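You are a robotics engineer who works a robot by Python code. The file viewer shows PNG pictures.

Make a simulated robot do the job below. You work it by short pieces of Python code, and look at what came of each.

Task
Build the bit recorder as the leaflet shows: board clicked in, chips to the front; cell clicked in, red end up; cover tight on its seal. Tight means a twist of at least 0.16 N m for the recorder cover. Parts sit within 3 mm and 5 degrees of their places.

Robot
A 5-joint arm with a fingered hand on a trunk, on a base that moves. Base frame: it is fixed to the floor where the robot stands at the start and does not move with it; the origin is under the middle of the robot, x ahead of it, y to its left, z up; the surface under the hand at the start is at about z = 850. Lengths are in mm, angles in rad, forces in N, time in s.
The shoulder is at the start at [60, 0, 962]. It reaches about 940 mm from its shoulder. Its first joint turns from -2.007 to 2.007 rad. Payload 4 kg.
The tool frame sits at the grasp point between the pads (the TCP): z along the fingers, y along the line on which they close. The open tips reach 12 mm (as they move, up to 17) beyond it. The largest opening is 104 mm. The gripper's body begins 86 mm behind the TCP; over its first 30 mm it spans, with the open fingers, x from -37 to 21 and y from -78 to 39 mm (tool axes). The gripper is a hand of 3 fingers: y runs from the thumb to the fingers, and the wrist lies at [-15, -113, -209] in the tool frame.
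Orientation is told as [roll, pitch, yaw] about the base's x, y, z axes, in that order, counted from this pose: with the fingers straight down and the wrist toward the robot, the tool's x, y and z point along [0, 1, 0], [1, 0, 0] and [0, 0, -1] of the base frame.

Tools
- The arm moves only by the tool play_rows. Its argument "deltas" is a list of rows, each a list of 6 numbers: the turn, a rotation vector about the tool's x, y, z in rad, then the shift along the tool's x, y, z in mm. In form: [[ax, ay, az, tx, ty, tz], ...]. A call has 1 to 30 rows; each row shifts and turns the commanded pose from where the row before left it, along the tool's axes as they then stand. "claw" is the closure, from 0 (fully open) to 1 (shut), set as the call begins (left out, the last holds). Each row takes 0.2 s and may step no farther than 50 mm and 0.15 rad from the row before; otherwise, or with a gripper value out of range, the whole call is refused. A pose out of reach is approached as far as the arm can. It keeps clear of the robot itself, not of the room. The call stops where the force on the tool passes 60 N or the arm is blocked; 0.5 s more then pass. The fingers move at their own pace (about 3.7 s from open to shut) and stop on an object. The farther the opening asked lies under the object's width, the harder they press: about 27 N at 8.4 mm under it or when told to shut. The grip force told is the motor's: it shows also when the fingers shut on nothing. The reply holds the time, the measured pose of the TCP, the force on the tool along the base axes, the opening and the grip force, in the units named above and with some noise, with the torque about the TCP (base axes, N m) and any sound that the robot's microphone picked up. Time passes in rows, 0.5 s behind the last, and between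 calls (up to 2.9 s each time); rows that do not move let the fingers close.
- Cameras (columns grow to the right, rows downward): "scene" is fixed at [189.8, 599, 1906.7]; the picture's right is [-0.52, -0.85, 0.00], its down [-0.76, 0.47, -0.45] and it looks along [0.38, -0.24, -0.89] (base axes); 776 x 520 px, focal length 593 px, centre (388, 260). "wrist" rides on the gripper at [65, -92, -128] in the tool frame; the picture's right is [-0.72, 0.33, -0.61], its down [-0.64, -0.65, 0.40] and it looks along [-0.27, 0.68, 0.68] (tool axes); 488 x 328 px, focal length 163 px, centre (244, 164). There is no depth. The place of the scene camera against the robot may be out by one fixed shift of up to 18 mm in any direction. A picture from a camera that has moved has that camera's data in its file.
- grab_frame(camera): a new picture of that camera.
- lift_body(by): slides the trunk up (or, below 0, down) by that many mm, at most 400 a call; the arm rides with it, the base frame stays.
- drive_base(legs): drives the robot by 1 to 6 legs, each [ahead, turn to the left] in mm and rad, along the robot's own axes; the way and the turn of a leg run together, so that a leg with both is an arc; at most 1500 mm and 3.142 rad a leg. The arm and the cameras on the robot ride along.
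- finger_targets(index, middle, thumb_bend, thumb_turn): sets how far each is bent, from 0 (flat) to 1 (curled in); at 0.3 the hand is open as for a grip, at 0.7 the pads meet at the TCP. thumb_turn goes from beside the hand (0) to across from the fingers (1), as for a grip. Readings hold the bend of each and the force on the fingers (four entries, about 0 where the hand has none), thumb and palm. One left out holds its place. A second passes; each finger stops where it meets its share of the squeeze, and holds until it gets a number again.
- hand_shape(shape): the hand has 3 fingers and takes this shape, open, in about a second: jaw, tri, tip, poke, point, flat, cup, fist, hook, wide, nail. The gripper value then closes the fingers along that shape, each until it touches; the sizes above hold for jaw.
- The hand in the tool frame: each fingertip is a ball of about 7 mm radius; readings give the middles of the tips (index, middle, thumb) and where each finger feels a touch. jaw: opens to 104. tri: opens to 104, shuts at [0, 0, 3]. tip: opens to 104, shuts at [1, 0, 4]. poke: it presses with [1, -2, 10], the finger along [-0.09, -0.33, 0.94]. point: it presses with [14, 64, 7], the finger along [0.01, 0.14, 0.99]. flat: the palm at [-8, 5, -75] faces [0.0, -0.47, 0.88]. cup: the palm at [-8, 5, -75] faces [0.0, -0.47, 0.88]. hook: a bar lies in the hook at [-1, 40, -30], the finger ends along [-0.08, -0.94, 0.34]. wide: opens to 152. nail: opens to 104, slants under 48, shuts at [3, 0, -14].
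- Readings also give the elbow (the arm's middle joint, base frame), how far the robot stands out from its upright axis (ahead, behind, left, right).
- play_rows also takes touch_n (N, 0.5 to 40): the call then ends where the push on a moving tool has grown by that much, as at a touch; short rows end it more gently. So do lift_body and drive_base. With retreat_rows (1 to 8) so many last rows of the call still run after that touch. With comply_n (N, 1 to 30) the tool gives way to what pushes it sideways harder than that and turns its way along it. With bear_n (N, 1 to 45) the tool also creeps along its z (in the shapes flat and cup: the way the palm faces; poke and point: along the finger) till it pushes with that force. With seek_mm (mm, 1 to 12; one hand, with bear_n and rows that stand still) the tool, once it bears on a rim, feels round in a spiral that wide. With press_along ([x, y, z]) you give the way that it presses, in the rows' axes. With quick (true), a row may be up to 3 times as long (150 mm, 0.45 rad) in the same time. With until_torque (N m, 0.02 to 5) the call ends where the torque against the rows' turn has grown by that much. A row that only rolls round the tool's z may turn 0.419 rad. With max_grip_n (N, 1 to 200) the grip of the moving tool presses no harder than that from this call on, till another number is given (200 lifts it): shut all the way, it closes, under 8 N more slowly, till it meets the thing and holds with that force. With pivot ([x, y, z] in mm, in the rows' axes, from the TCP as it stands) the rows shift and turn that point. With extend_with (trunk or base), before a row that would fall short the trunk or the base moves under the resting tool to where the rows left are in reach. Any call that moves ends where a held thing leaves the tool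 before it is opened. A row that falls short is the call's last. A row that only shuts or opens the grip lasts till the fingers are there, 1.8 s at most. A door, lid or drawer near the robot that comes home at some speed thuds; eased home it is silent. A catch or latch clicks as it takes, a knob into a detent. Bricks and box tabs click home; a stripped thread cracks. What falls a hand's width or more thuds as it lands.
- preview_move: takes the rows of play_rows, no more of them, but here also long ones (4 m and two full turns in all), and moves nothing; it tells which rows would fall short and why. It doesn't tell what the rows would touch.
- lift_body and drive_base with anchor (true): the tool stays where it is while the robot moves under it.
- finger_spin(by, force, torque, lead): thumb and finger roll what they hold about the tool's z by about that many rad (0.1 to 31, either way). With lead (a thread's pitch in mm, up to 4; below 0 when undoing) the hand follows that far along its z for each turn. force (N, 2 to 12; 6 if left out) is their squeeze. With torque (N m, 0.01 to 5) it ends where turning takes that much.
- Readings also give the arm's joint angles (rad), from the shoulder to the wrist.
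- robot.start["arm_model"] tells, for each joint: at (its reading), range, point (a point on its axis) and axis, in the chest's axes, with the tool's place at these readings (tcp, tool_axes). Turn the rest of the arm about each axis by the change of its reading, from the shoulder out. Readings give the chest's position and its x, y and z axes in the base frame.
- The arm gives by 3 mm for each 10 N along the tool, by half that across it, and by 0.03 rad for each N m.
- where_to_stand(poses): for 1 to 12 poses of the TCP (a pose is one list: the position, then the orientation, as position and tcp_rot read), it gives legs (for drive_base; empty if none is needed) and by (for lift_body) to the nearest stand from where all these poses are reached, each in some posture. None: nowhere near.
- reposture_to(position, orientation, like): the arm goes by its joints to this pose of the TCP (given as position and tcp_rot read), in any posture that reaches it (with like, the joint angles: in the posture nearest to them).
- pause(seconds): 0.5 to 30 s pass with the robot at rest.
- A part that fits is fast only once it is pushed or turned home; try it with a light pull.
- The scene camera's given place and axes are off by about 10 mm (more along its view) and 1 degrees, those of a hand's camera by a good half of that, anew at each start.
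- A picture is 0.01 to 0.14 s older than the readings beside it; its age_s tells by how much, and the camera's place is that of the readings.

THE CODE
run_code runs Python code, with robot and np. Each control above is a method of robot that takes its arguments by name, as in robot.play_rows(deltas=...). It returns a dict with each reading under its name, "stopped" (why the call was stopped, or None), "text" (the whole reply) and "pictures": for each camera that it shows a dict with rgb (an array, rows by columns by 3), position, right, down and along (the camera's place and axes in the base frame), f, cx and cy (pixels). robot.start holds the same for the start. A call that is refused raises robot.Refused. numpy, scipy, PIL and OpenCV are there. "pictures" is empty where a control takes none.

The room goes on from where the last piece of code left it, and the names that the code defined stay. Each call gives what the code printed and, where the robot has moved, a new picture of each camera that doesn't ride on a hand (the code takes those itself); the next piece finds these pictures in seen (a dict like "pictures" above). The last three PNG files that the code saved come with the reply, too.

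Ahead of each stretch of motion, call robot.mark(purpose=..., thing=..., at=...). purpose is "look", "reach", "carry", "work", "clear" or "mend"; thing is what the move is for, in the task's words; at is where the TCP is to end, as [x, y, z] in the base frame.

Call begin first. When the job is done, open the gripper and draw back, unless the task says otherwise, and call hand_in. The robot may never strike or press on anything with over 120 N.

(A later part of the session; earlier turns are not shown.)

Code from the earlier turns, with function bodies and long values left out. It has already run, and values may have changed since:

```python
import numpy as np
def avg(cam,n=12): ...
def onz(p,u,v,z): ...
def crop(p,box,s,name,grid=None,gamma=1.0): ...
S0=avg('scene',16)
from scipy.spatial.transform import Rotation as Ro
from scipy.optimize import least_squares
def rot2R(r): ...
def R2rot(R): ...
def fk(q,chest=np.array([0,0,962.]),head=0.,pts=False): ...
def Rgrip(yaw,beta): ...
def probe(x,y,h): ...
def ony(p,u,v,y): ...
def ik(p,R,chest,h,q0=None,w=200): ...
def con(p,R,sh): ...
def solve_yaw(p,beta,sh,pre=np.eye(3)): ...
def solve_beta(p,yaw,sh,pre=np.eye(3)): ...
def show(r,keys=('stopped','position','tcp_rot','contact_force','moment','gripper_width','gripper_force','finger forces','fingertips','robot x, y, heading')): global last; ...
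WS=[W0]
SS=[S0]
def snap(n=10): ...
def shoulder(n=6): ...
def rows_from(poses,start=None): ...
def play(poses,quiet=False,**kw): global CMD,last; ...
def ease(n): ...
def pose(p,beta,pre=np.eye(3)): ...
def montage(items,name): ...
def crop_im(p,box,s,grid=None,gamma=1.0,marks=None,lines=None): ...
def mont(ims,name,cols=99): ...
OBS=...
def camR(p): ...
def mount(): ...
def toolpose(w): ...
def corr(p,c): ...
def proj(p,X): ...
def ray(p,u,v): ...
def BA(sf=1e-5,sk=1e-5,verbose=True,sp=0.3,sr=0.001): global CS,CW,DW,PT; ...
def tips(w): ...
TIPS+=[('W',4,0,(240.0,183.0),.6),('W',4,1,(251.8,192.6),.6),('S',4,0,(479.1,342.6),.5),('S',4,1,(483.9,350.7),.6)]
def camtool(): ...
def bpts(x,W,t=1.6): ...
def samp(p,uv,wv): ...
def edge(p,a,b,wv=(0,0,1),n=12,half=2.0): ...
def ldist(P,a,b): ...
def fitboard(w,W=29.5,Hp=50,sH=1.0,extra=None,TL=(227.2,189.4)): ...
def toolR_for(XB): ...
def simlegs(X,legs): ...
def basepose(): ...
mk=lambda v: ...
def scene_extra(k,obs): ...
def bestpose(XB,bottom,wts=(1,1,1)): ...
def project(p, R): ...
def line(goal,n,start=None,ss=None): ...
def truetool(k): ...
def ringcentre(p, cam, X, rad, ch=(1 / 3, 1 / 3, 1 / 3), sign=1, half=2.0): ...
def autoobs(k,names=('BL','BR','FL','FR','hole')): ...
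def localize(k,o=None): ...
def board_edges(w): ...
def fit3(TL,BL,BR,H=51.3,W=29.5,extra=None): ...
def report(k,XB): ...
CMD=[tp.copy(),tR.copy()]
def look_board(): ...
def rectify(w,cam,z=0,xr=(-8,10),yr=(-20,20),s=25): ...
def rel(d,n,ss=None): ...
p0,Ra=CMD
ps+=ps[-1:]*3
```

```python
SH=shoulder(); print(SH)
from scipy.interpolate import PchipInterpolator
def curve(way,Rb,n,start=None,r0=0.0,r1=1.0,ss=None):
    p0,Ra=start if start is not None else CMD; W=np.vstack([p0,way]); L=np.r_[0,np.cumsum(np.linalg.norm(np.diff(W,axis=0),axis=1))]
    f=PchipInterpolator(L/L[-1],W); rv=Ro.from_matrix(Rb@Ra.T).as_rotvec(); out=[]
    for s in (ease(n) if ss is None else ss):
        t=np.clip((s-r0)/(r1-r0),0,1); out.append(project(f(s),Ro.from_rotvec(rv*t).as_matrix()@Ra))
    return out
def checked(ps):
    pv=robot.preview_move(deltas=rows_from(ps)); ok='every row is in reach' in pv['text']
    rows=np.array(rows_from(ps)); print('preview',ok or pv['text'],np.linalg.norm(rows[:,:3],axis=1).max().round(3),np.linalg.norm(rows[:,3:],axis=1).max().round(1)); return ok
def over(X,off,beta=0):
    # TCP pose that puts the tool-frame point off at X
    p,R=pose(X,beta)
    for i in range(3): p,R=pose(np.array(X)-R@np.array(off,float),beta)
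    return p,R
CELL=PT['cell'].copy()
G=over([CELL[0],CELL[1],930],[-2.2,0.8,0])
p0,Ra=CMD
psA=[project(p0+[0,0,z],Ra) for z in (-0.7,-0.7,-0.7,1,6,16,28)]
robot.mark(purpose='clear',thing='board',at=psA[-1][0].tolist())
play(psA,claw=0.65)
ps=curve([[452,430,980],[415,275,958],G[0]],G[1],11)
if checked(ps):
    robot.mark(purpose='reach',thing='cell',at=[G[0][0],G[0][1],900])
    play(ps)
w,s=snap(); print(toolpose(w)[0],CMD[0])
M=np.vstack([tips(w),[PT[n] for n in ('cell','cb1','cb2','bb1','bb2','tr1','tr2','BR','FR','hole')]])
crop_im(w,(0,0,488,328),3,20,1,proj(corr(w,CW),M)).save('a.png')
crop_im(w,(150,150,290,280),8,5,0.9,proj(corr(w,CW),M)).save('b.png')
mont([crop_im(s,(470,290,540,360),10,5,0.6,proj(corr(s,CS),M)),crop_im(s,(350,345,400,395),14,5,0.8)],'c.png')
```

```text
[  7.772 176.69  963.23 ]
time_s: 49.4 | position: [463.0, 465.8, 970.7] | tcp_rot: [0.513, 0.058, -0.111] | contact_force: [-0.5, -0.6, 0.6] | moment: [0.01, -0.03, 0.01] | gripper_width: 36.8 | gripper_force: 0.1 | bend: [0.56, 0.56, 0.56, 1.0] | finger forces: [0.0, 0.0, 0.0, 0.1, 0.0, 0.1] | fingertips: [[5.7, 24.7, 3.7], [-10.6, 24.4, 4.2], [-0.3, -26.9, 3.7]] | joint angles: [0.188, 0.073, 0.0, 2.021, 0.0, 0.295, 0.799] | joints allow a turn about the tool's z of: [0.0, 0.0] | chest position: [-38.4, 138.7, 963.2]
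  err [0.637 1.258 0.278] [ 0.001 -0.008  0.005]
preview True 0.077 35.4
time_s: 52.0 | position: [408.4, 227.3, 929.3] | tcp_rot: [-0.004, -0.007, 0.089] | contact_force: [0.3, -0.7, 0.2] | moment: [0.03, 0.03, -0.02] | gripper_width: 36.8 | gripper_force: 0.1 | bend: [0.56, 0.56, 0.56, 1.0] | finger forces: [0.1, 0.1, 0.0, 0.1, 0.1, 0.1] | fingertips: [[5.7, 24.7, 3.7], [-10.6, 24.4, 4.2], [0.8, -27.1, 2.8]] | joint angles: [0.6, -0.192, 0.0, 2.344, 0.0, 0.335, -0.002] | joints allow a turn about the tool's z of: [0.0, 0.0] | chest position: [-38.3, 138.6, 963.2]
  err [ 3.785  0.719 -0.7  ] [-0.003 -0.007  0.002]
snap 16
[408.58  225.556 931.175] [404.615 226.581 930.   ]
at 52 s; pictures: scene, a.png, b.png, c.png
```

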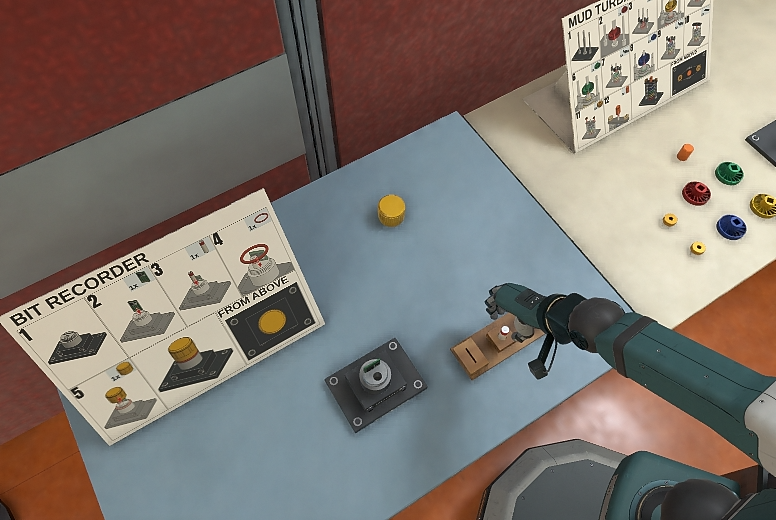

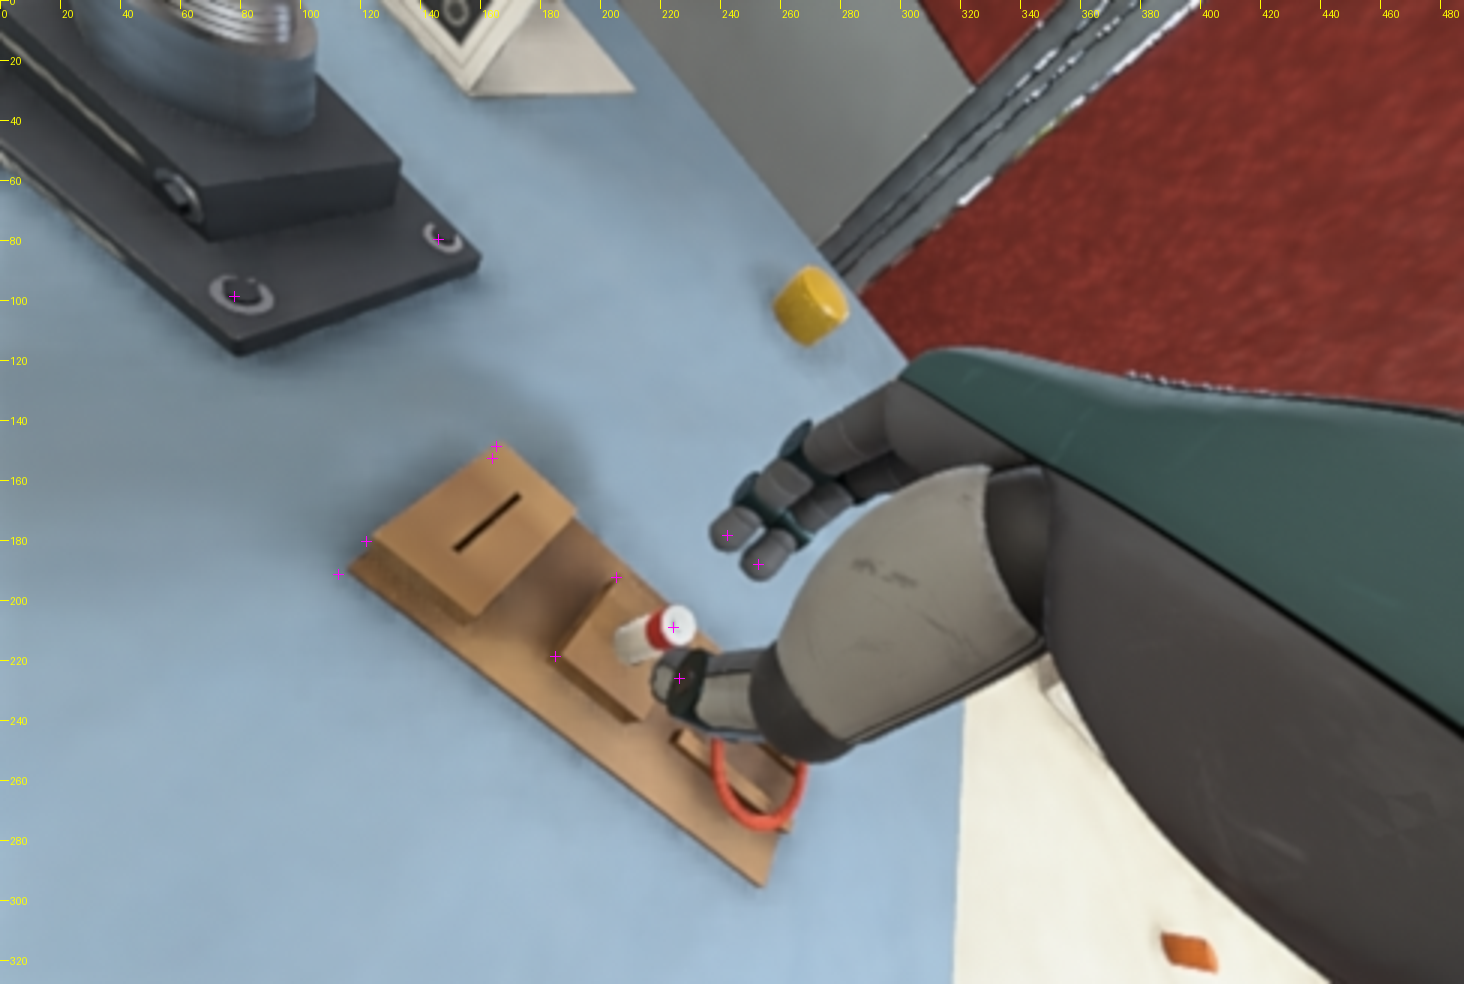

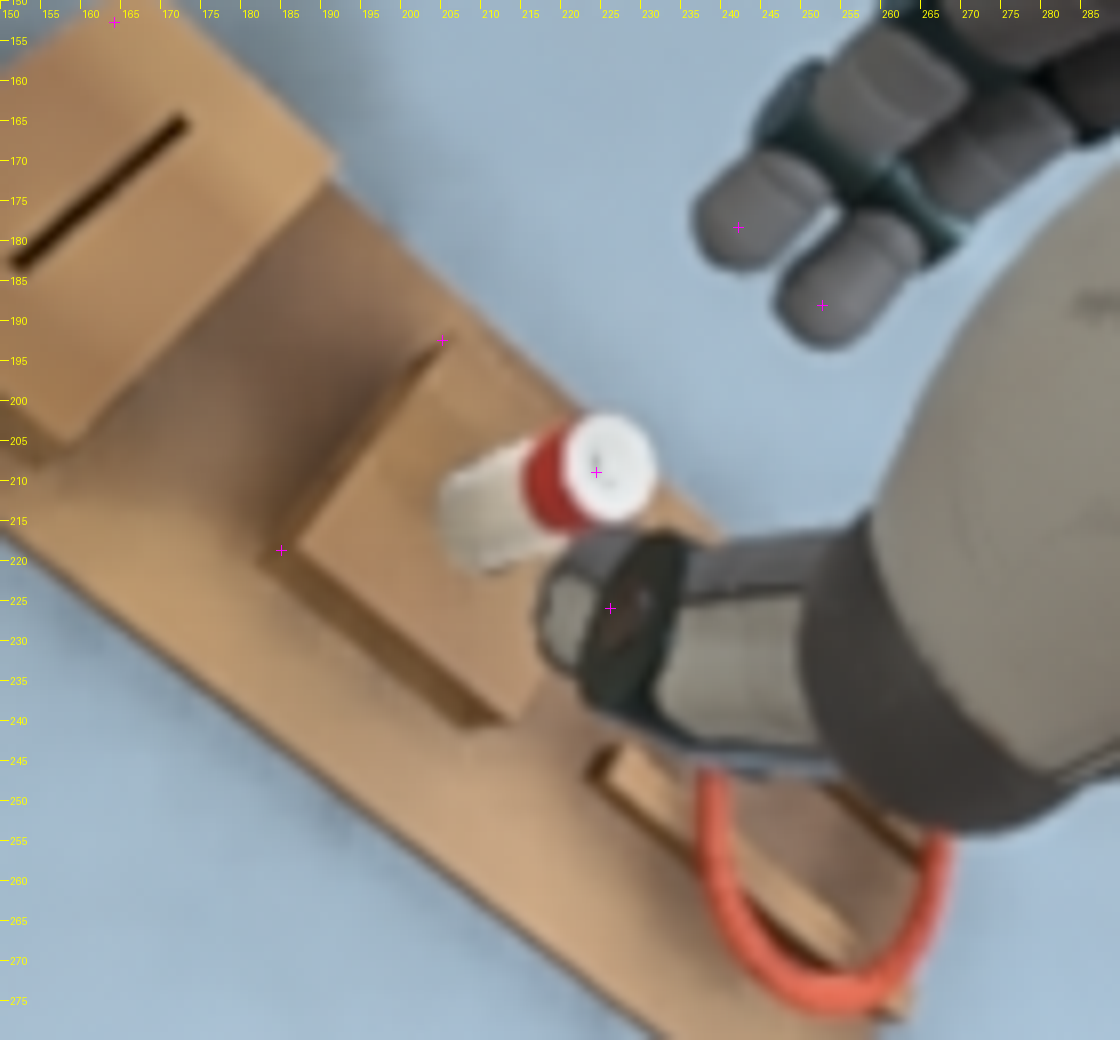

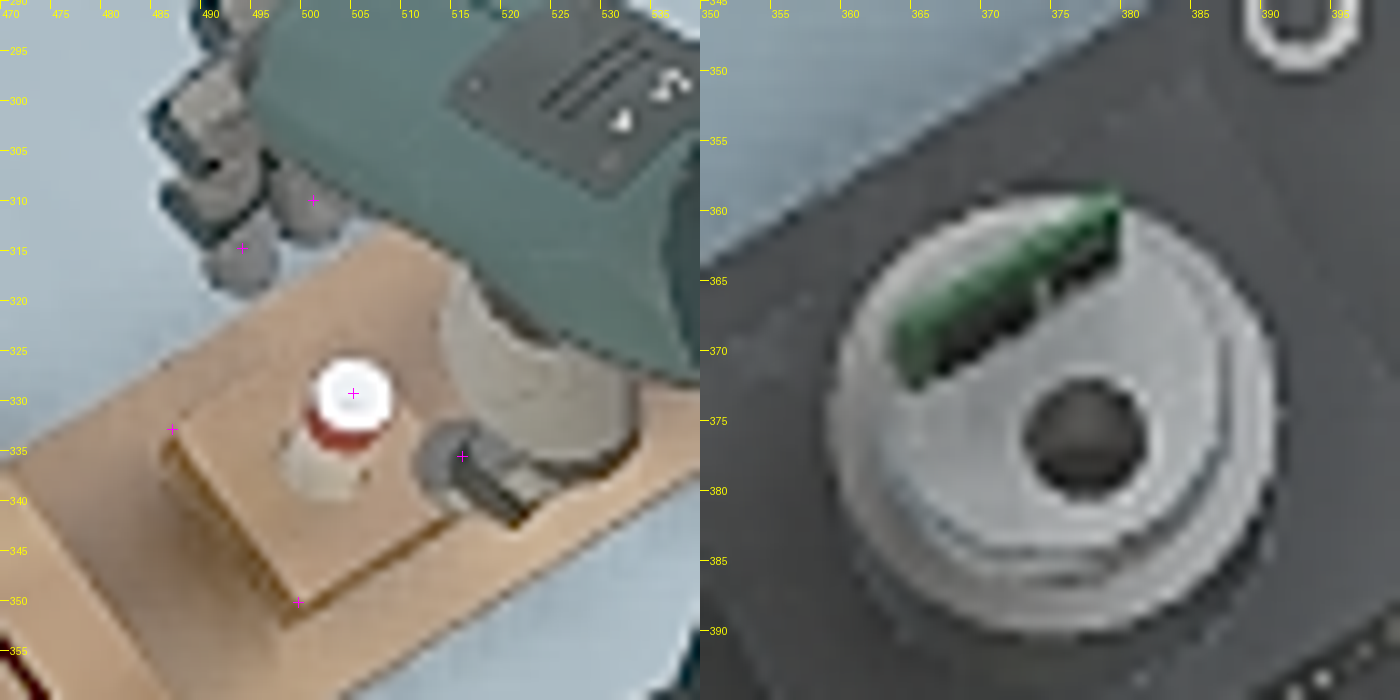

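```python
OBS[16]=dict(cell=(226.3,208.3),cb2=(187.0,218.2),cb1=(206.8,191.6),FR=(80.6,98.2),BR=(147.5,79.2),bb2=(124,179.5),tr2=(114.7,190.3),leafB=(156.5,32.3),cover=(275.7,98.2))
TIPS+=[('W',16,0,(242.6,177.8),.5),('W',16,1,(253.0,187.8),.5),('S',16,0,(494.0,315.8),.4),('S',16,1,(501.0,310.4),.5),('S',16,2,(515.8,336.5),.5)]
for k in (11,12,14,15): OBS.pop(k)
MT,MR=mount();BA(verbose=True,sp=0.7,sr=0.0015);CT=camtool()
tp,tR=truetool(16); print(tp,R2rot(tR),tR.T@(PT['cell']-tp))
```

```text
cost 45.55484217697837 251
CS [ 0.992  5.464  7.997  0.015 -0.005 -0.007 -0.     0.   ] [2.988 2.81  1.257 0.003 0.003 0.001 0.    0.   ]
CW [ 0.239  0.051 15.097  0.001  0.005 -0.008  0.    -0.   ] [0.362 0.368 0.699 0.001 0.002 0.001 0.    0.   ]
[('S', 'bbp', [-0.2, 0.9]), (1, 'leafT', [0.3, -0.7]), ('W0', 'tip0', [0.9, -0.1]), ('W0', 'tip1', [-1.3, -0.7]), ('W2', 'tip1', [-0.6, 0.9]), ('S0', 'tip0', [0.8, 0.6]), ('S0', 'tip1', [-0.7, 1.0]), ('S2', 'tip2', [0.4, 1.0]), ('S3', 'tip2', [-0.4, 0.9]), ('S4', 'tip0', [0.9, -0.4]), ('S16', 'tip0', [0.3, -0.7]), ('S16', 'tip2', [0.4, -0.7])]
BL [494.1 527.7 863.4] [0.5 0.4 1. ]
BR [495.6 403.7 863.4] [0.4 0.4 1. ]
FL [410.1 526.8 863.3] [0.4 0.4 1. ]
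FR [411.6 402.8 863.3] [0.4 0.3 1. ]
bb1 [432.6 313.8 870.7] [0.4 0.5 1.2]
bb2 [376.6 313.2 870.7] [0.4 0.5 1.1]
bbp [419.6 295.3 870.7] [0.5 0.6 1.2]
btm [390.3 295.  905.6] [0.4 1.  1.9]
btp [419.7 296.  905.6] [0.5 0.9 1.9]
cb1 [424.8 244.5 872. ] [0.5 0.7 1.2]
cb2 [385.9 243.9 872. ] [0.5 0.6 1.2]
cell [405.8 224.3 905.6] [0.5 0.7 1.2]
cover [740.5 257.1 889.9] [1.3 0.9 1.3]
hole [444.8 465.3 924.2] [0.4 0.3 1. ]
leafB [601.2 487.7 852.9] [0.9 0.6 1.4]
leafT [ 751.   489.8 1116.1] [1.6 0.8 1.2]
org [ 552.1 -392.8  839.3] [1.5 3.7 2.5]
pcBR [508.6 390.8 859.6] [0.6 0.4 1.4]
slotL [461.8 480.7 924.2] [0.5 0.4 1.1]
slotR [462.2 450.1 924.1] [0.5 0.4 1.1]
tabB [907.6 -18.9 851.3] [1.6 1.5 1.3]
tabF [259.4 -25.4 851.3] [0.9 1.4 1.3]
tr1 [439.4 314.6 851.4] [0.6 0.6 1.3]
tr2 [369.8 313.8 851.4] [0.5 0.5 1.3]
trfar [441.7 114.8 855.1] [1.1 2.2 3.5]
y1 [ 441.3 -247.4  830.2] [1.2 2.8 2.4]
y2 [ 360.7 -246.5  831.4] [1.1 2.7 2.3]
[407.884 226.166 930.326] [-0.001 -0.007  0.091] [-1.602 -2.38  24.715]
at 52 s; pictures: none, as the robot has not moved
```

```python
CMD=[tp.copy(),tR.copy()]; SH=shoulder(); CELL=PT['cell'].copy()
G=over([CELL[0],CELL[1],901.3],[-2.2,0.6,0])
ps=line(G,4)
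robot.mark(purpose='reach',thing='cell',at=G[0].tolist())
play(ps,claw=0.75)
w,s=snap()
play([G]*6,claw=1.0,max_grip_n=14)
w,s=snap(); print(toolpose(w)[0],CMD[0])
mont([crop_im(WS[k],(195,165,270,235),10,5,0.8) for k in (17,18)],'b.png')
mont([crop_im(SS[k],(480,305,535,355),12,5,0.6) for k in (17,18)],'c.png')
```

```text
time_s: 53.1 | position: [404.5, 226.6, 900.9] | tcp_rot: [0.002, 0.0, 0.087] | contact_force: [-1.1, -0.1, 0.2] | moment: [0.02, -0.04, 0.0] | gripper_width: 27.3 | gripper_force: 0.0 | bend: [0.6, 0.6, 0.6, 1.0] | finger forces: [0.0, 0.0, 0.0, 0.0, 0.0, 0.0] | fingertips: [[6.6, 20.1, 3.7], [-10.7, 19.6, 4.3], [-0.4, -20.3, 3.7]] | joint angles: [0.599, -0.15, 0.0, 2.395, 0.0, 0.25, 0.003] | joints allow a turn about the tool's z of: [0.0, 0.0] | chest position: [-38.4, 138.6, 963.2]
  err [-0.551  0.117 -0.4  ] [0.002 0.    0.   ]
snap 17
time_s: 55.4 | position: [404.3, 226.4, 900.9] | tcp_rot: [0.002, 0.0, 0.087] | contact_force: [0.2, -0.4, -0.1] | mean force: [0.16, -0.01, -0.06] | moment: [0.03, -0.03, -0.04] | gripper_width: 7.2 | gripper_force: 10.0 | bend: [0.69, 0.69, 0.66, 1.0] | finger forces: [4.6, 4.7, 0.0, 0.0, 8.1, 0.0] | fingertips: [[6.3, 10.8, 4.3], [-11.5, 8.6, 4.0], [0.2, -12.0, 3.4]] | touch: [[2.8, 6.3, 3.4], [-6.9, 4.6, 4.1], [-1.3, -7.7, 2.6]] | joint angles: [0.599, -0.15, 0.0, 2.395, 0.0, 0.251, 0.002] | joints allow a turn about the tool's z of: [0.0, 0.0] | chest position: [-38.4, 138.6, 963.2]
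  err [-0.751 -0.083 -0.4  ] [0.002 0.    0.   ]
snap 18
[403.669 227.262 902.402] [405.051 226.483 901.3  ]
at 55 s; pictures: scene, b.png, c.png
```

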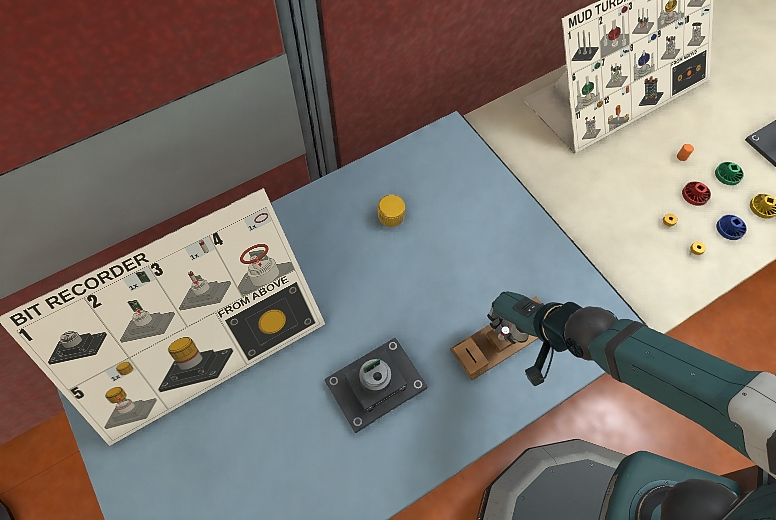

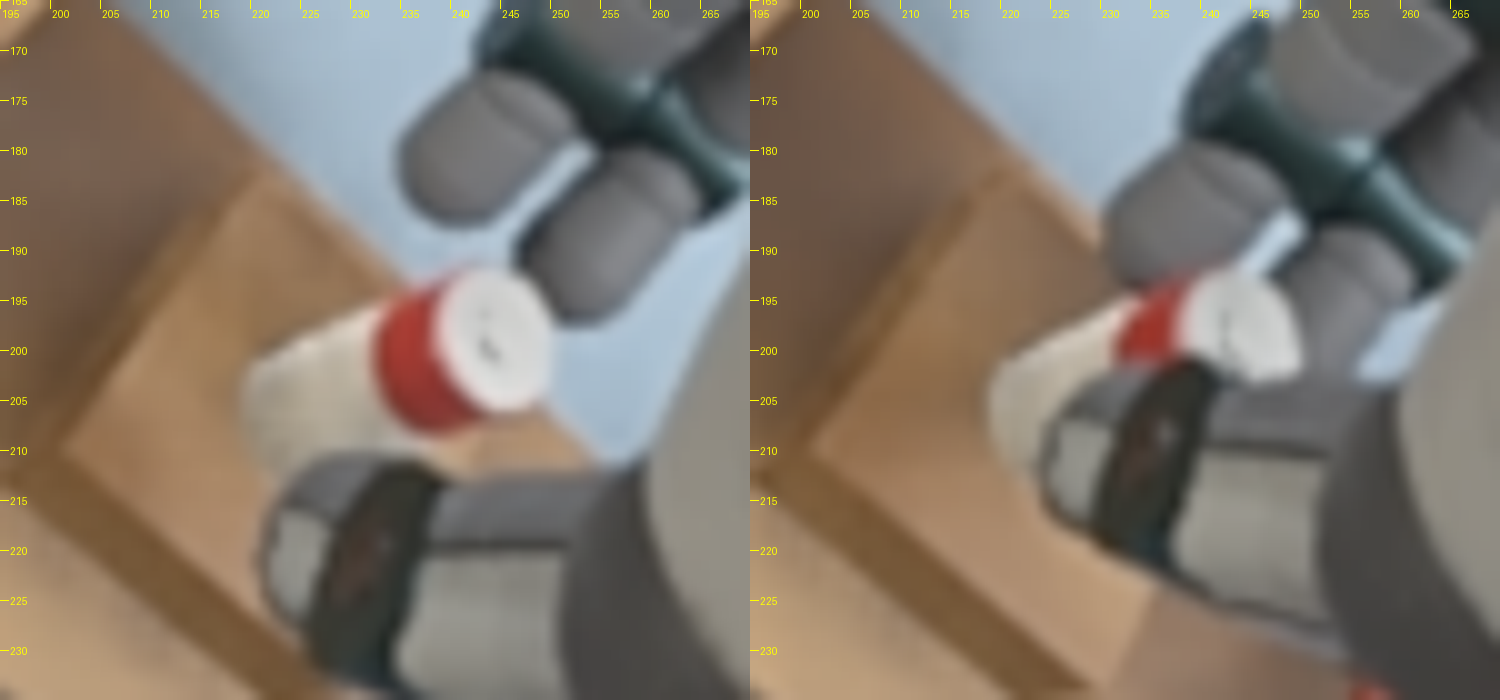

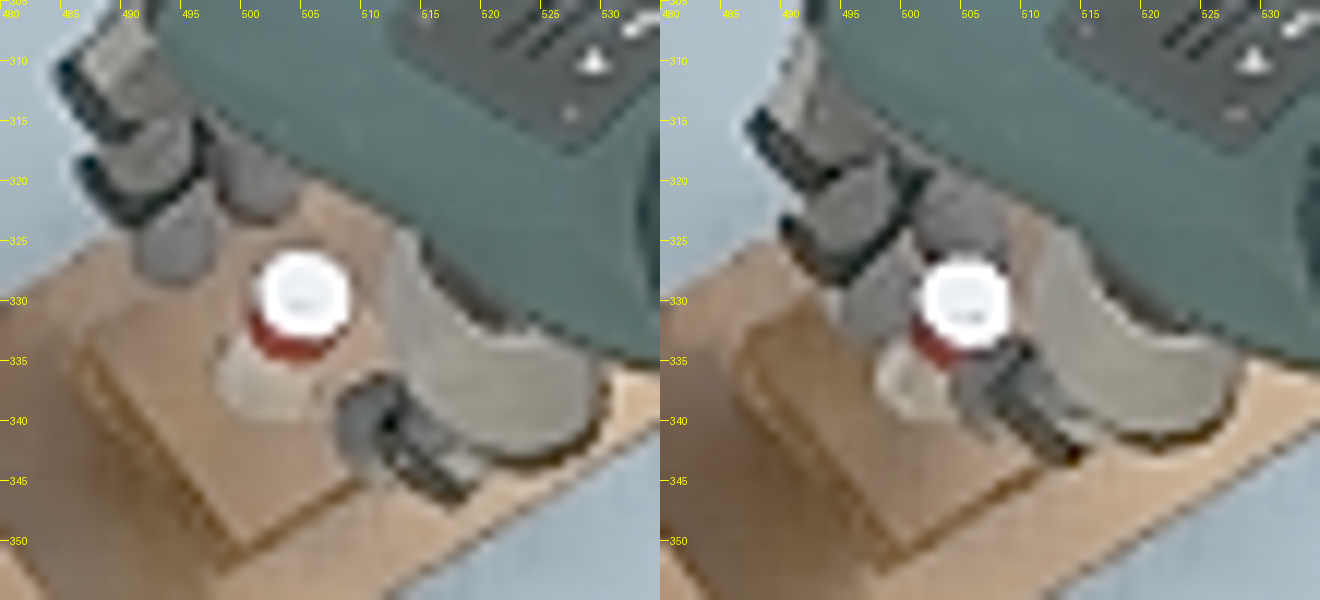

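```python
HOLE=PT['hole'].copy(); COFF=np.array([-2.0,0.3,0])
G=over([HOLE[0],HOLE[1],978],COFF); p0,Ra=CMD
ps=curve([p0+[0,0,12],p0+[0,0,28],[412,275,968],[432,410,986],G[0]],G[1],15)
if checked(ps):
    robot.mark(purpose='carry',thing='cell',at=[G[0][0],G[0][1],960])
    play(ps)
w,s=snap(); k=len(WS)-1; OBS[k]=autoobs(k,('BL','FL','FR','BR')); tp,tR=localize(k); print(tp,R2rot(tR),CMD[0])
M=[PT[n] for n in ('BL','FL','BR','FR','hole')]
crop_im(w,(140,140,290,300),7,10,0.9,proj(corr(w,CW+np.r_[DW[k],0,0]),M)).save('a.png')
crop_im(w,(195,180,260,235),18,5,0.9).save('b.png')
crop_im(s,(355,345,405,395),20,5,0.8).save('c.png')
```

```text
preview True 0.051 29.2
time_s: 58.9 | position: [443.5, 467.8, 978.1] | tcp_rot: [0.003, -0.002, 0.559] | contact_force: [-0.1, -0.9, -0.1] | moment: [-0.01, -0.01, 0.0] | gripper_width: 7.2 | gripper_force: 10.1 | bend: [0.69, 0.69, 0.66, 1.0] | finger forces: [4.4, 5.0, 0.1, 0.0, 7.9, 0.0] | fingertips: [[5.7, 10.2, 3.3], [-10.6, 7.8, 4.2], [0.2, -12.0, 3.4]] | touch: [[2.5, 6.1, 3.7], [-6.6, 5.4, 3.0], [-1.3, -7.5, 3.5]] | joint angles: [0.127, 0.099, 0.0, 1.885, 0.0, 0.508, 0.003] | joints allow a turn about the tool's z of: [0.0, 0.0] | chest position: [-38.4, 138.6, 963.2]
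  err [-0.029  0.98   0.1  ] [ 0.004 -0.     0.001]
snap 19
BL [204.531 172.788] 36; FL [151.831 189.267] 62; FR [189.418 281.75 ] 111; BR [236.458 242.56 ] 63; 
[442.495 467.506 978.111] [ 0.002 -0.001  0.558] [443.529 466.82  978.   ]
at 59 s; pictures: scene, a.png, b.png, c.png
```

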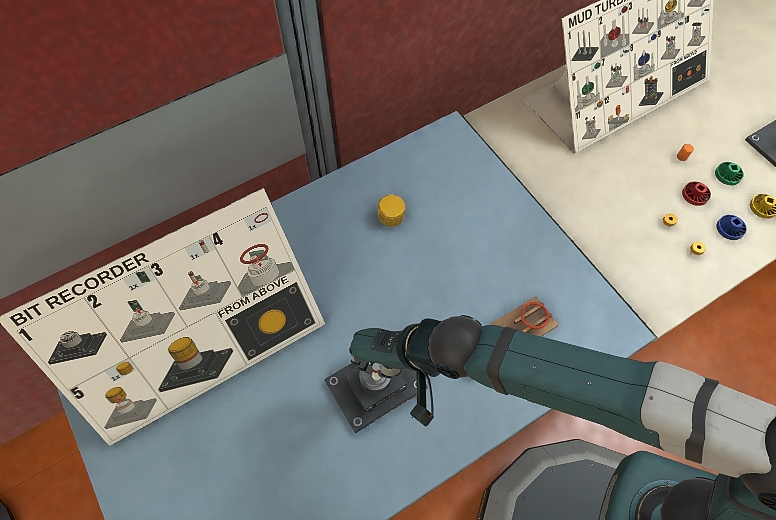

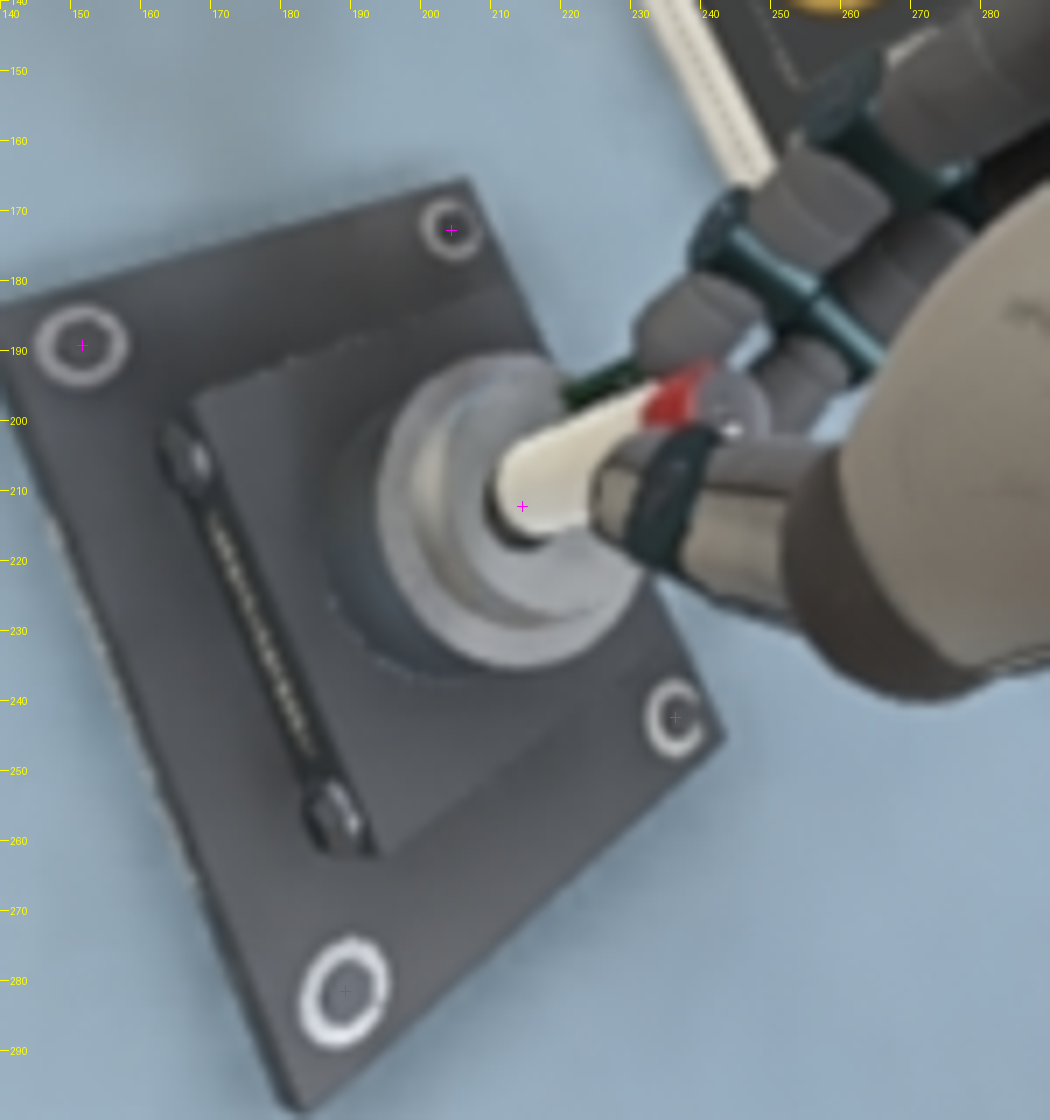

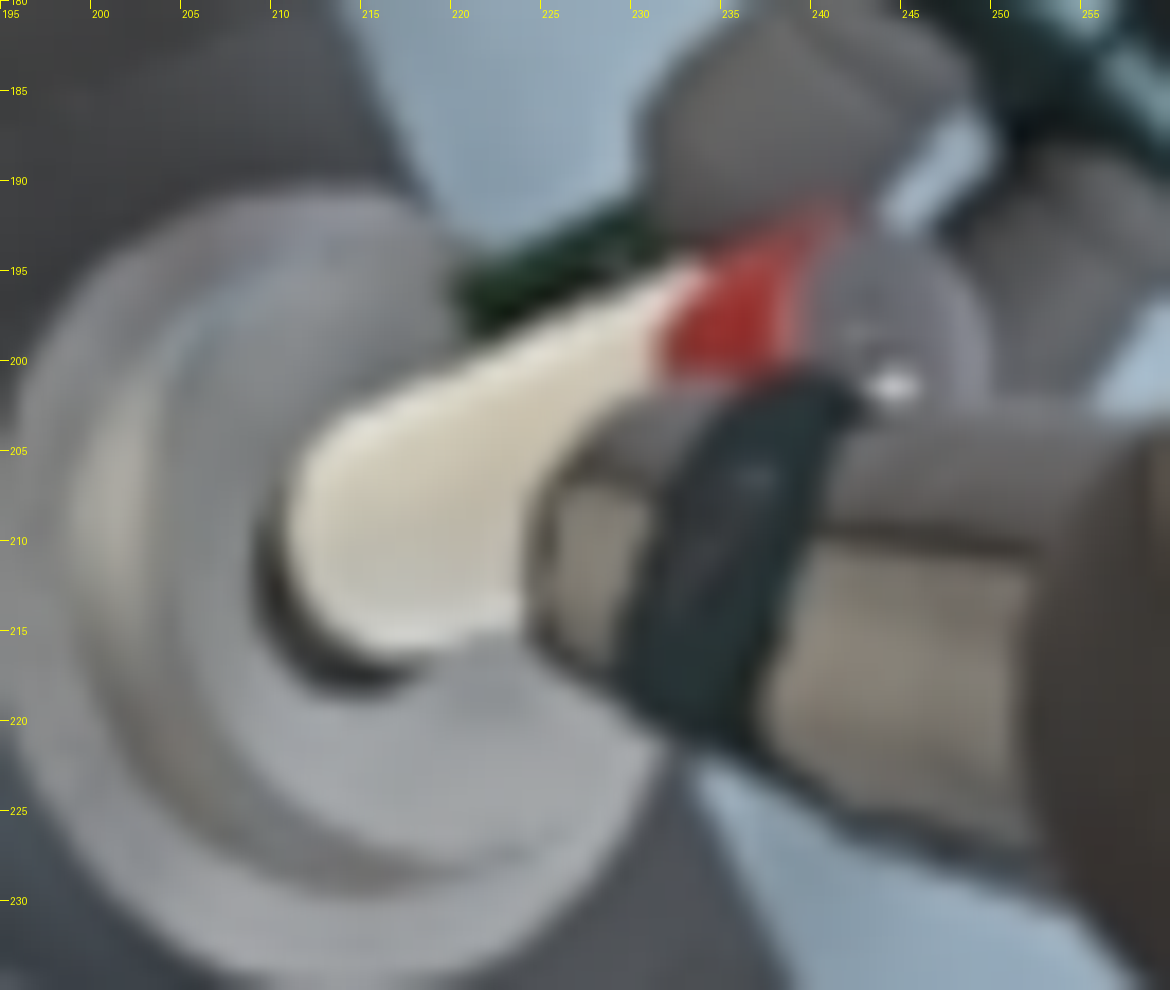

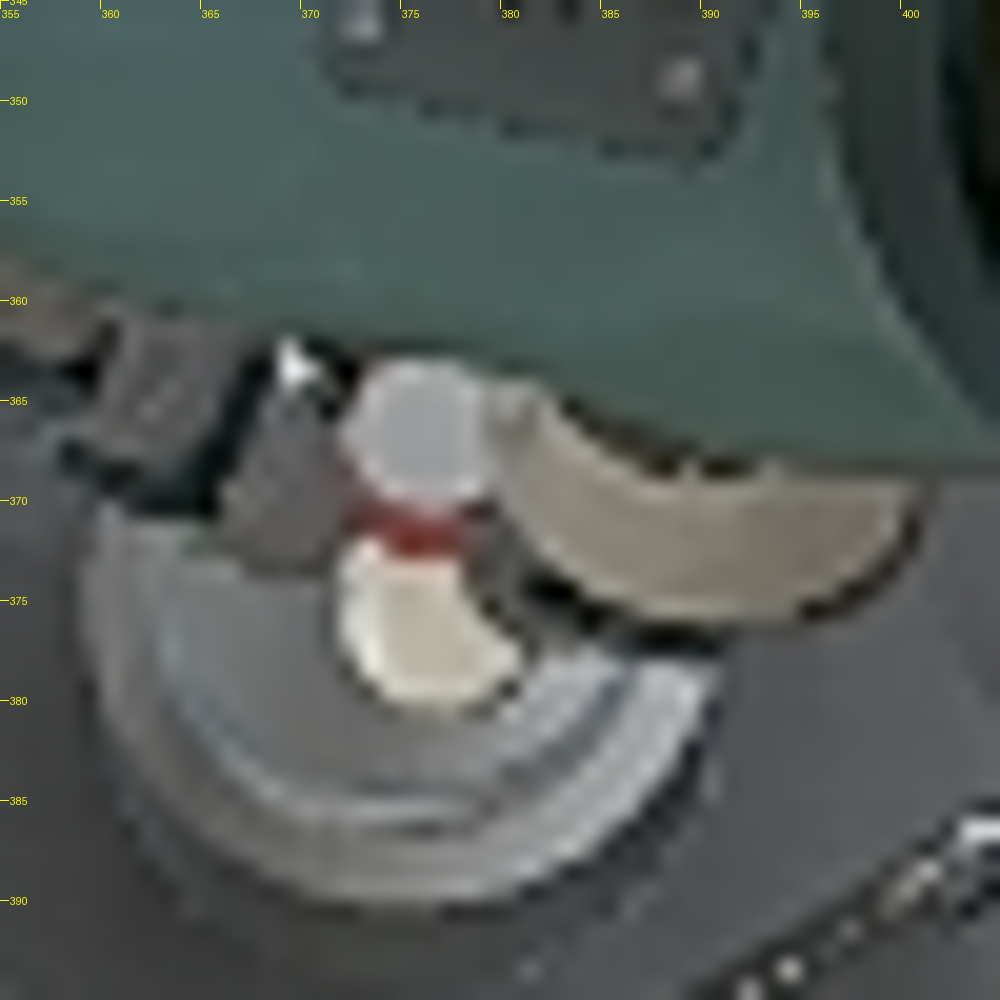

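```python
def arc_edges(p,c,r,angs,wv=(1/3,1/3,1/3),half=2.0):
    out=[]; ts=np.linspace(-half,half,41); r=np.array(r,float)*np.ones(2)
    for a in np.radians(angs):
        nn=np.array([np.cos(a),np.sin(a)]); q=np.array(c)+r*nn; v=samp(p,q+ts[:,None]*nn,wv); g=np.gradient(v); g*=np.sign(v[-1]-v[0]); g=np.clip(g-0.5*g.max(),0,None); out.append(q+nn*(g@ts)/g.sum())
    return np.array(out)
def circ_on(cam,E,z,r=None):
    P=np.array([onz(cam,*e,z) for e in E])[:,:2]
    s=least_squares(lambda x:np.linalg.norm(P-x[:2],axis=1)-(r or x[2]),np.r_[onz(cam,*np.mean(E,0),z)[:2]+[1,0],np.ptp(P,axis=0).max()/2],loss='soft_l1',f_scale=.3); return s.x,np.std(s.fun)
k=19; wc=corr(WS[k],CW+np.r_[DW[k],0,0]); sc=corr(S0,CS)
Ew=arc_edges(WS[k],(216.6,209.3),(5.7,6.8),np.arange(85,241,10)); Es=arc_edges(SS[k],(376.4,376),4.4,np.arange(30,191,10),half=1.5)
Eh=arc_edges(SS[16],(377.6,376.4),4.4,np.arange(0,360,15),half=1.5); print('hole scene',circ_on(sc,Eh,HOLE[2]),HOLE)
Ehw=arc_edges(WS[k],(214.6,212.2),(5.8,6.8),np.arange(75,181,10),half=1.0); print('hole wrist',circ_on(wc,Ehw,HOLE[2],7.5))
for dz in (2,4,6,8,10):
    a=circ_on(wc,Ew,HOLE[2]+dz);b=circ_on(sc,Es,HOLE[2]+dz); a2=circ_on(wc,Ew,HOLE[2]+dz,7.25);b2=circ_on(sc,Es,HOLE[2]+dz,7.25)
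    print(dz,a[0]-np.r_[HOLE[:2],0],b[0]-np.r_[HOLE[:2],0],a2[0][:2]-HOLE[:2],b2[0][:2]-HOLE[:2])
for z in (980,982,984): print(z,onz(wc,244.3,199,z)-HOLE,onz(sc,376.3,366.5,z)-HOLE)
```

```text
hole scene (array([444.818, 465.044,   7.434]), np.float64(0.1834078712361905)) [444.843 465.283 924.221]
hole wrist (array([444.993, 465.362,   4.797]), np.float64(0.09822741704904094))
2 [2.864 1.539 7.77 ] [1.166 0.454 7.946] [2.241 1.587] [0.615 1.108]
4 [1.608 1.637 7.678] [0.635 0.728 7.929] [1.093 1.682] [0.096 1.367]
6 [0.352 1.734 7.587] [0.104 1.003 7.913] [-0.055  1.776] [-0.422  1.627]
8 [-0.904  1.831  7.495] [-0.427  1.277  7.896] [-1.201  1.867] [-0.94   1.886]
10 [-2.16   1.929  7.404] [-0.958  1.551  7.88 ] [-2.347  1.954] [-1.459  2.146]
980 [ 0.614  0.993 55.779] [ 0.196  0.976 55.779]
982 [-1.183  1.144 57.779] [-0.364  1.265 57.779]
984 [-2.98   1.296 59.779] [-0.924  1.554 59.779]
at 59 s; pictures: none, as the robot has not moved
```

```python
tp19,tR19=truetool(19); CB=tR19.T@(HOLE+[-0.35,1.8,6.7]-tp19); print(CB)
CMD=[CMD[0],tR19]
robot.mark(purpose='carry',thing='cell',at=[443,465.5,960])
play(rel([0.6,-2.2,-4.5],3))
w,s=snap(); k=len(WS)-1; OBS[k]=autoobs(k,('BL','FL','FR','BR')); tp,tR=localize(k); e=tp+tR@CB-HOLE; print('bottom-hole',e)
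if np.abs(e[:2]).max()<1.2:
    p0,Ra=CMD; d=np.array([-e[0],-e[1],0]); zt=tp[2]-960.5
    ps=[project(p0+d+[0,0,-z],Ra) for z in (0.6,1.4,2.2,3.0,3.9,5,6.5,8.5,10.5,zt)]
    play(ps,touch_n=2)
    w,s=snap(); k=len(WS)-1; OBS[k]=autoobs(k,('BL','FL','FR','BR')); tp,tR=localize(k); e=tp+tR@CB-HOLE; print('bottom-hole',e,tp)
mont([crop_im(WS[i],(195,180,260,235),11,5,0.9) for i in (-2,-1)],'b.png')
mont([crop_im(SS[i],(355,345,405,395),14,5,0.8) for i in (-2,-1)],'c.png')
```

```text
[-1.501  1.413 47.19 ]
time_s: 59.9 | position: [443.0, 465.7, 973.9] | tcp_rot: [0.002, -0.003, 0.558] | contact_force: [0.8, -0.3, -0.3] | moment: [0.0, -0.01, 0.01] | gripper_width: 7.2 | gripper_force: 10.0 | bend: [0.69, 0.69, 0.66, 1.0] | finger forces: [4.5, 5.0, 0.1, 0.0, 8.0, 0.0] | fingertips: [[5.7, 10.2, 3.3], [-10.6, 7.8, 4.2], [0.2, -12.0, 3.4]] | touch: [[2.4, 6.7, 4.0], [-7.0, 4.7, 4.3], [-1.4, -6.7, 2.6]] | joint angles: [0.131, 0.101, 0.0, 1.897, 0.0, 0.494, 0.002] | joints allow a turn about the tool's z of: [0.0, 0.0] | chest position: [-38.5, 138.6, 963.2]
  err [-1.129  1.08   0.4  ] [0.004 0.    0.002]
snap 20
BL [204.895 171.   ] 38; FL [151.562 187.328] 67; FR [189.973 281.23 ] 117; BR [237.388 241.578] 64; 
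bottom-hole [0.384 0.224 1.8  ]
time_s: 62.2 | position: [443.3, 465.1, 966.3] | tcp_rot: [0.0, -0.003, 0.558] | contact_force: [-0.6, 0.5, -0.2] | moment: [0.01, 0.03, 0.0] | gripper_width: 6.9 | gripper_force: 11.2 | bend: [0.69, 0.69, 0.66, 1.0] | finger forces: [5.9, 5.3, 0.0, 0.0, 8.8, 0.1] | fingertips: [[5.4, 9.8, 4.2], [-10.6, 7.8, 4.2], [0.2, -12.0, 3.4]] | touch: [[3.4, 6.0, 3.7], [-8.1, 5.3, 4.1], [-1.4, -7.0, 2.3]] | joint angles: [0.131, 0.106, 0.0, 1.909, 0.0, 0.476, 0.002] | joints allow a turn about the tool's z of: [0.0, 0.0] | chest position: [-38.4, 138.7, 963.2] | stopped in row 9: the force on the tool changed by as much as was asked; the commanded pose now lies on the row's line, as far along as the tool got
  err [-0.445  0.704  5.506] [ 0.002 -0.001  0.002]
snap 21
BL [206.532 169.199] 36; FL [152.645 185.368] 70; FR [192.069 281.165] 118; BR [239.736 240.865] 59; 
bottom-hole [ 0.309 -0.275 -4.47 ] [443.08  465.492 966.937]
at 62 s; pictures: scene, b.png, c.png
```

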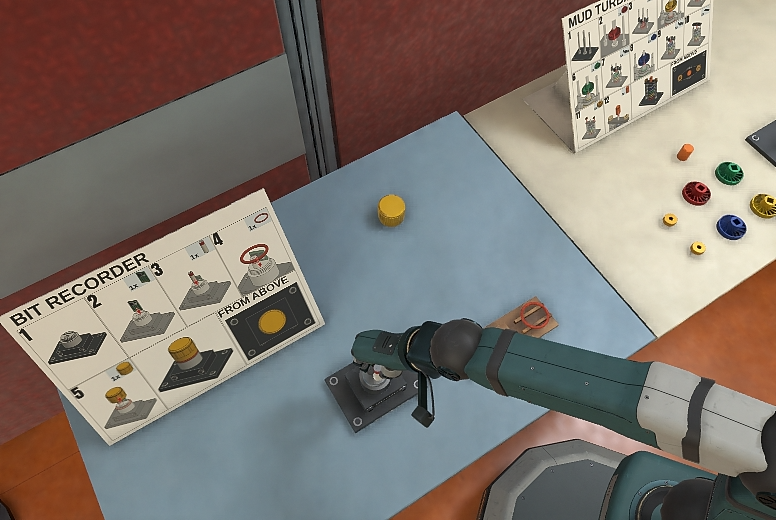

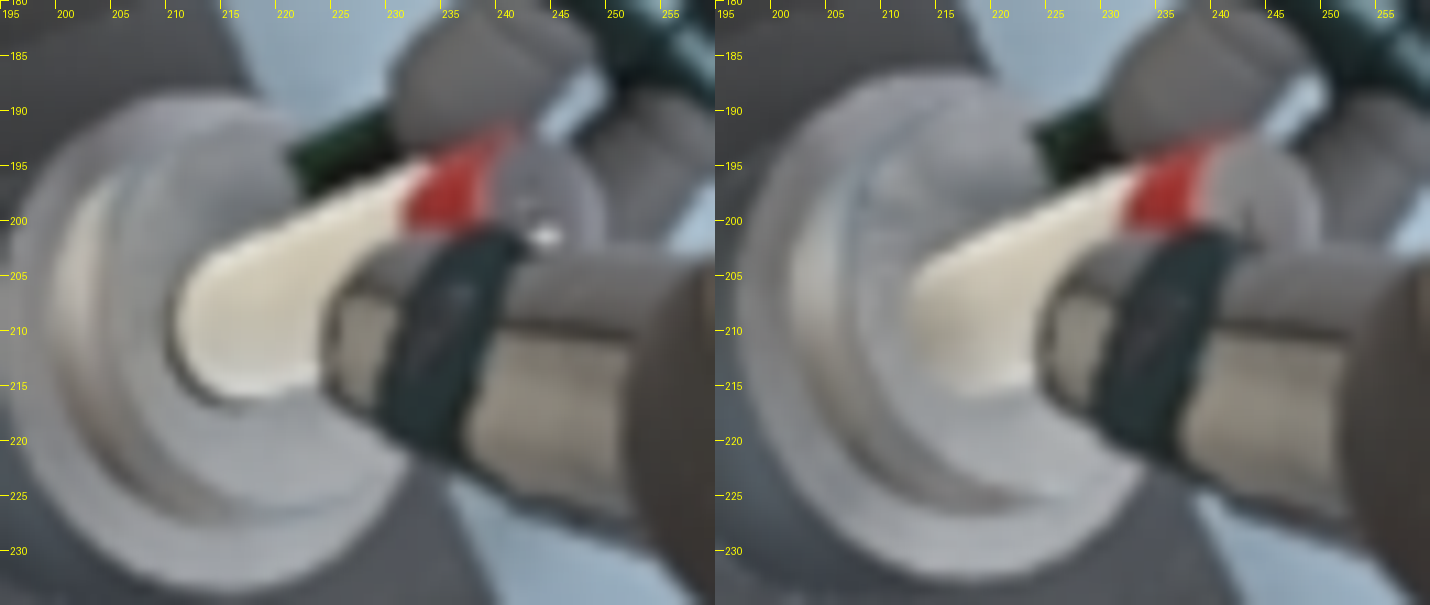

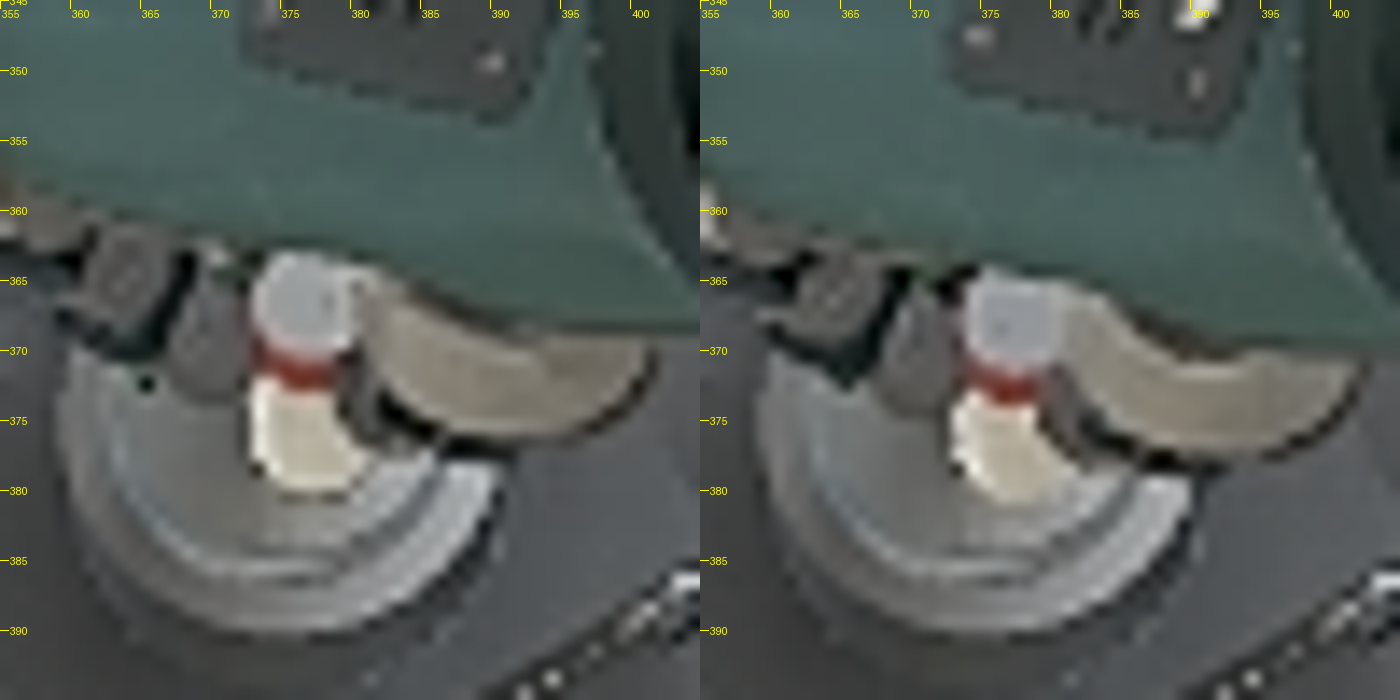

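```python
CMD=[tp.copy(),tR.copy()]
ps=rel([-0.2,0.2,-6.5],6); ps+=ps[-1:]*2
robot.mark(purpose='carry',thing='cell',at=ps[-1][0].tolist())
play(ps,touch_n=5)
w,s=snap(); k=len(WS)-1; OBS[k]=autoobs(k,('BL','FL','FR','BR')); tp,tR=localize(k); e=tp+tR@CB-HOLE; print('bottom-hole',e,tp)
mont([crop_im(WS[i],(195,180,260,235),11,5,0.9) for i in (-2,-1)],'b.png')
mont([crop_im(SS[i],(355,345,405,395),14,5,0.8) for i in (-2,-1)],'c.png')
```

```text
time_s: 64.2 | position: [442.7, 464.0, 960.9] | tcp_rot: [0.0, -0.003, 0.558] | contact_force: [0.7, 0.8, -0.6] | mean force: [0.91, 0.11, 0.16] | moment: [0.0, -0.03, -0.02] | gripper_width: 7.8 | gripper_force: 10.0 | bend: [0.69, 0.69, 0.66, 1.0] | finger forces: [4.7, 5.4, 0.0, 0.1, 8.1, 0.0] | fingertips: [[5.4, 9.8, 4.2], [-10.6, 7.8, 4.2], [1.0, -12.3, 1.8]] | touch: [[2.7, 6.7, 3.4], [-6.9, 5.2, 3.7], [-1.3, -7.2, 2.1]] | joint angles: [0.131, 0.11, 0.0, 1.923, 0.0, 0.457, 0.002] | joints allow a turn about the tool's z of: [0.0, 0.0] | chest position: [-38.4, 138.7, 963.2]
  err [-0.18  -1.692  0.463] [-0.    -0.001  0.002]
snap 22
BL [208.46  167.854] 41; FL [154.416 183.551] 67; FR [194.527 280.839] 113; BR [242.229 240.127] 58; 
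bottom-hole [-0.645 -0.53  -9.818] [442.073 465.177 961.588]
at 64 s; pictures: scene, b.png, c.png
```

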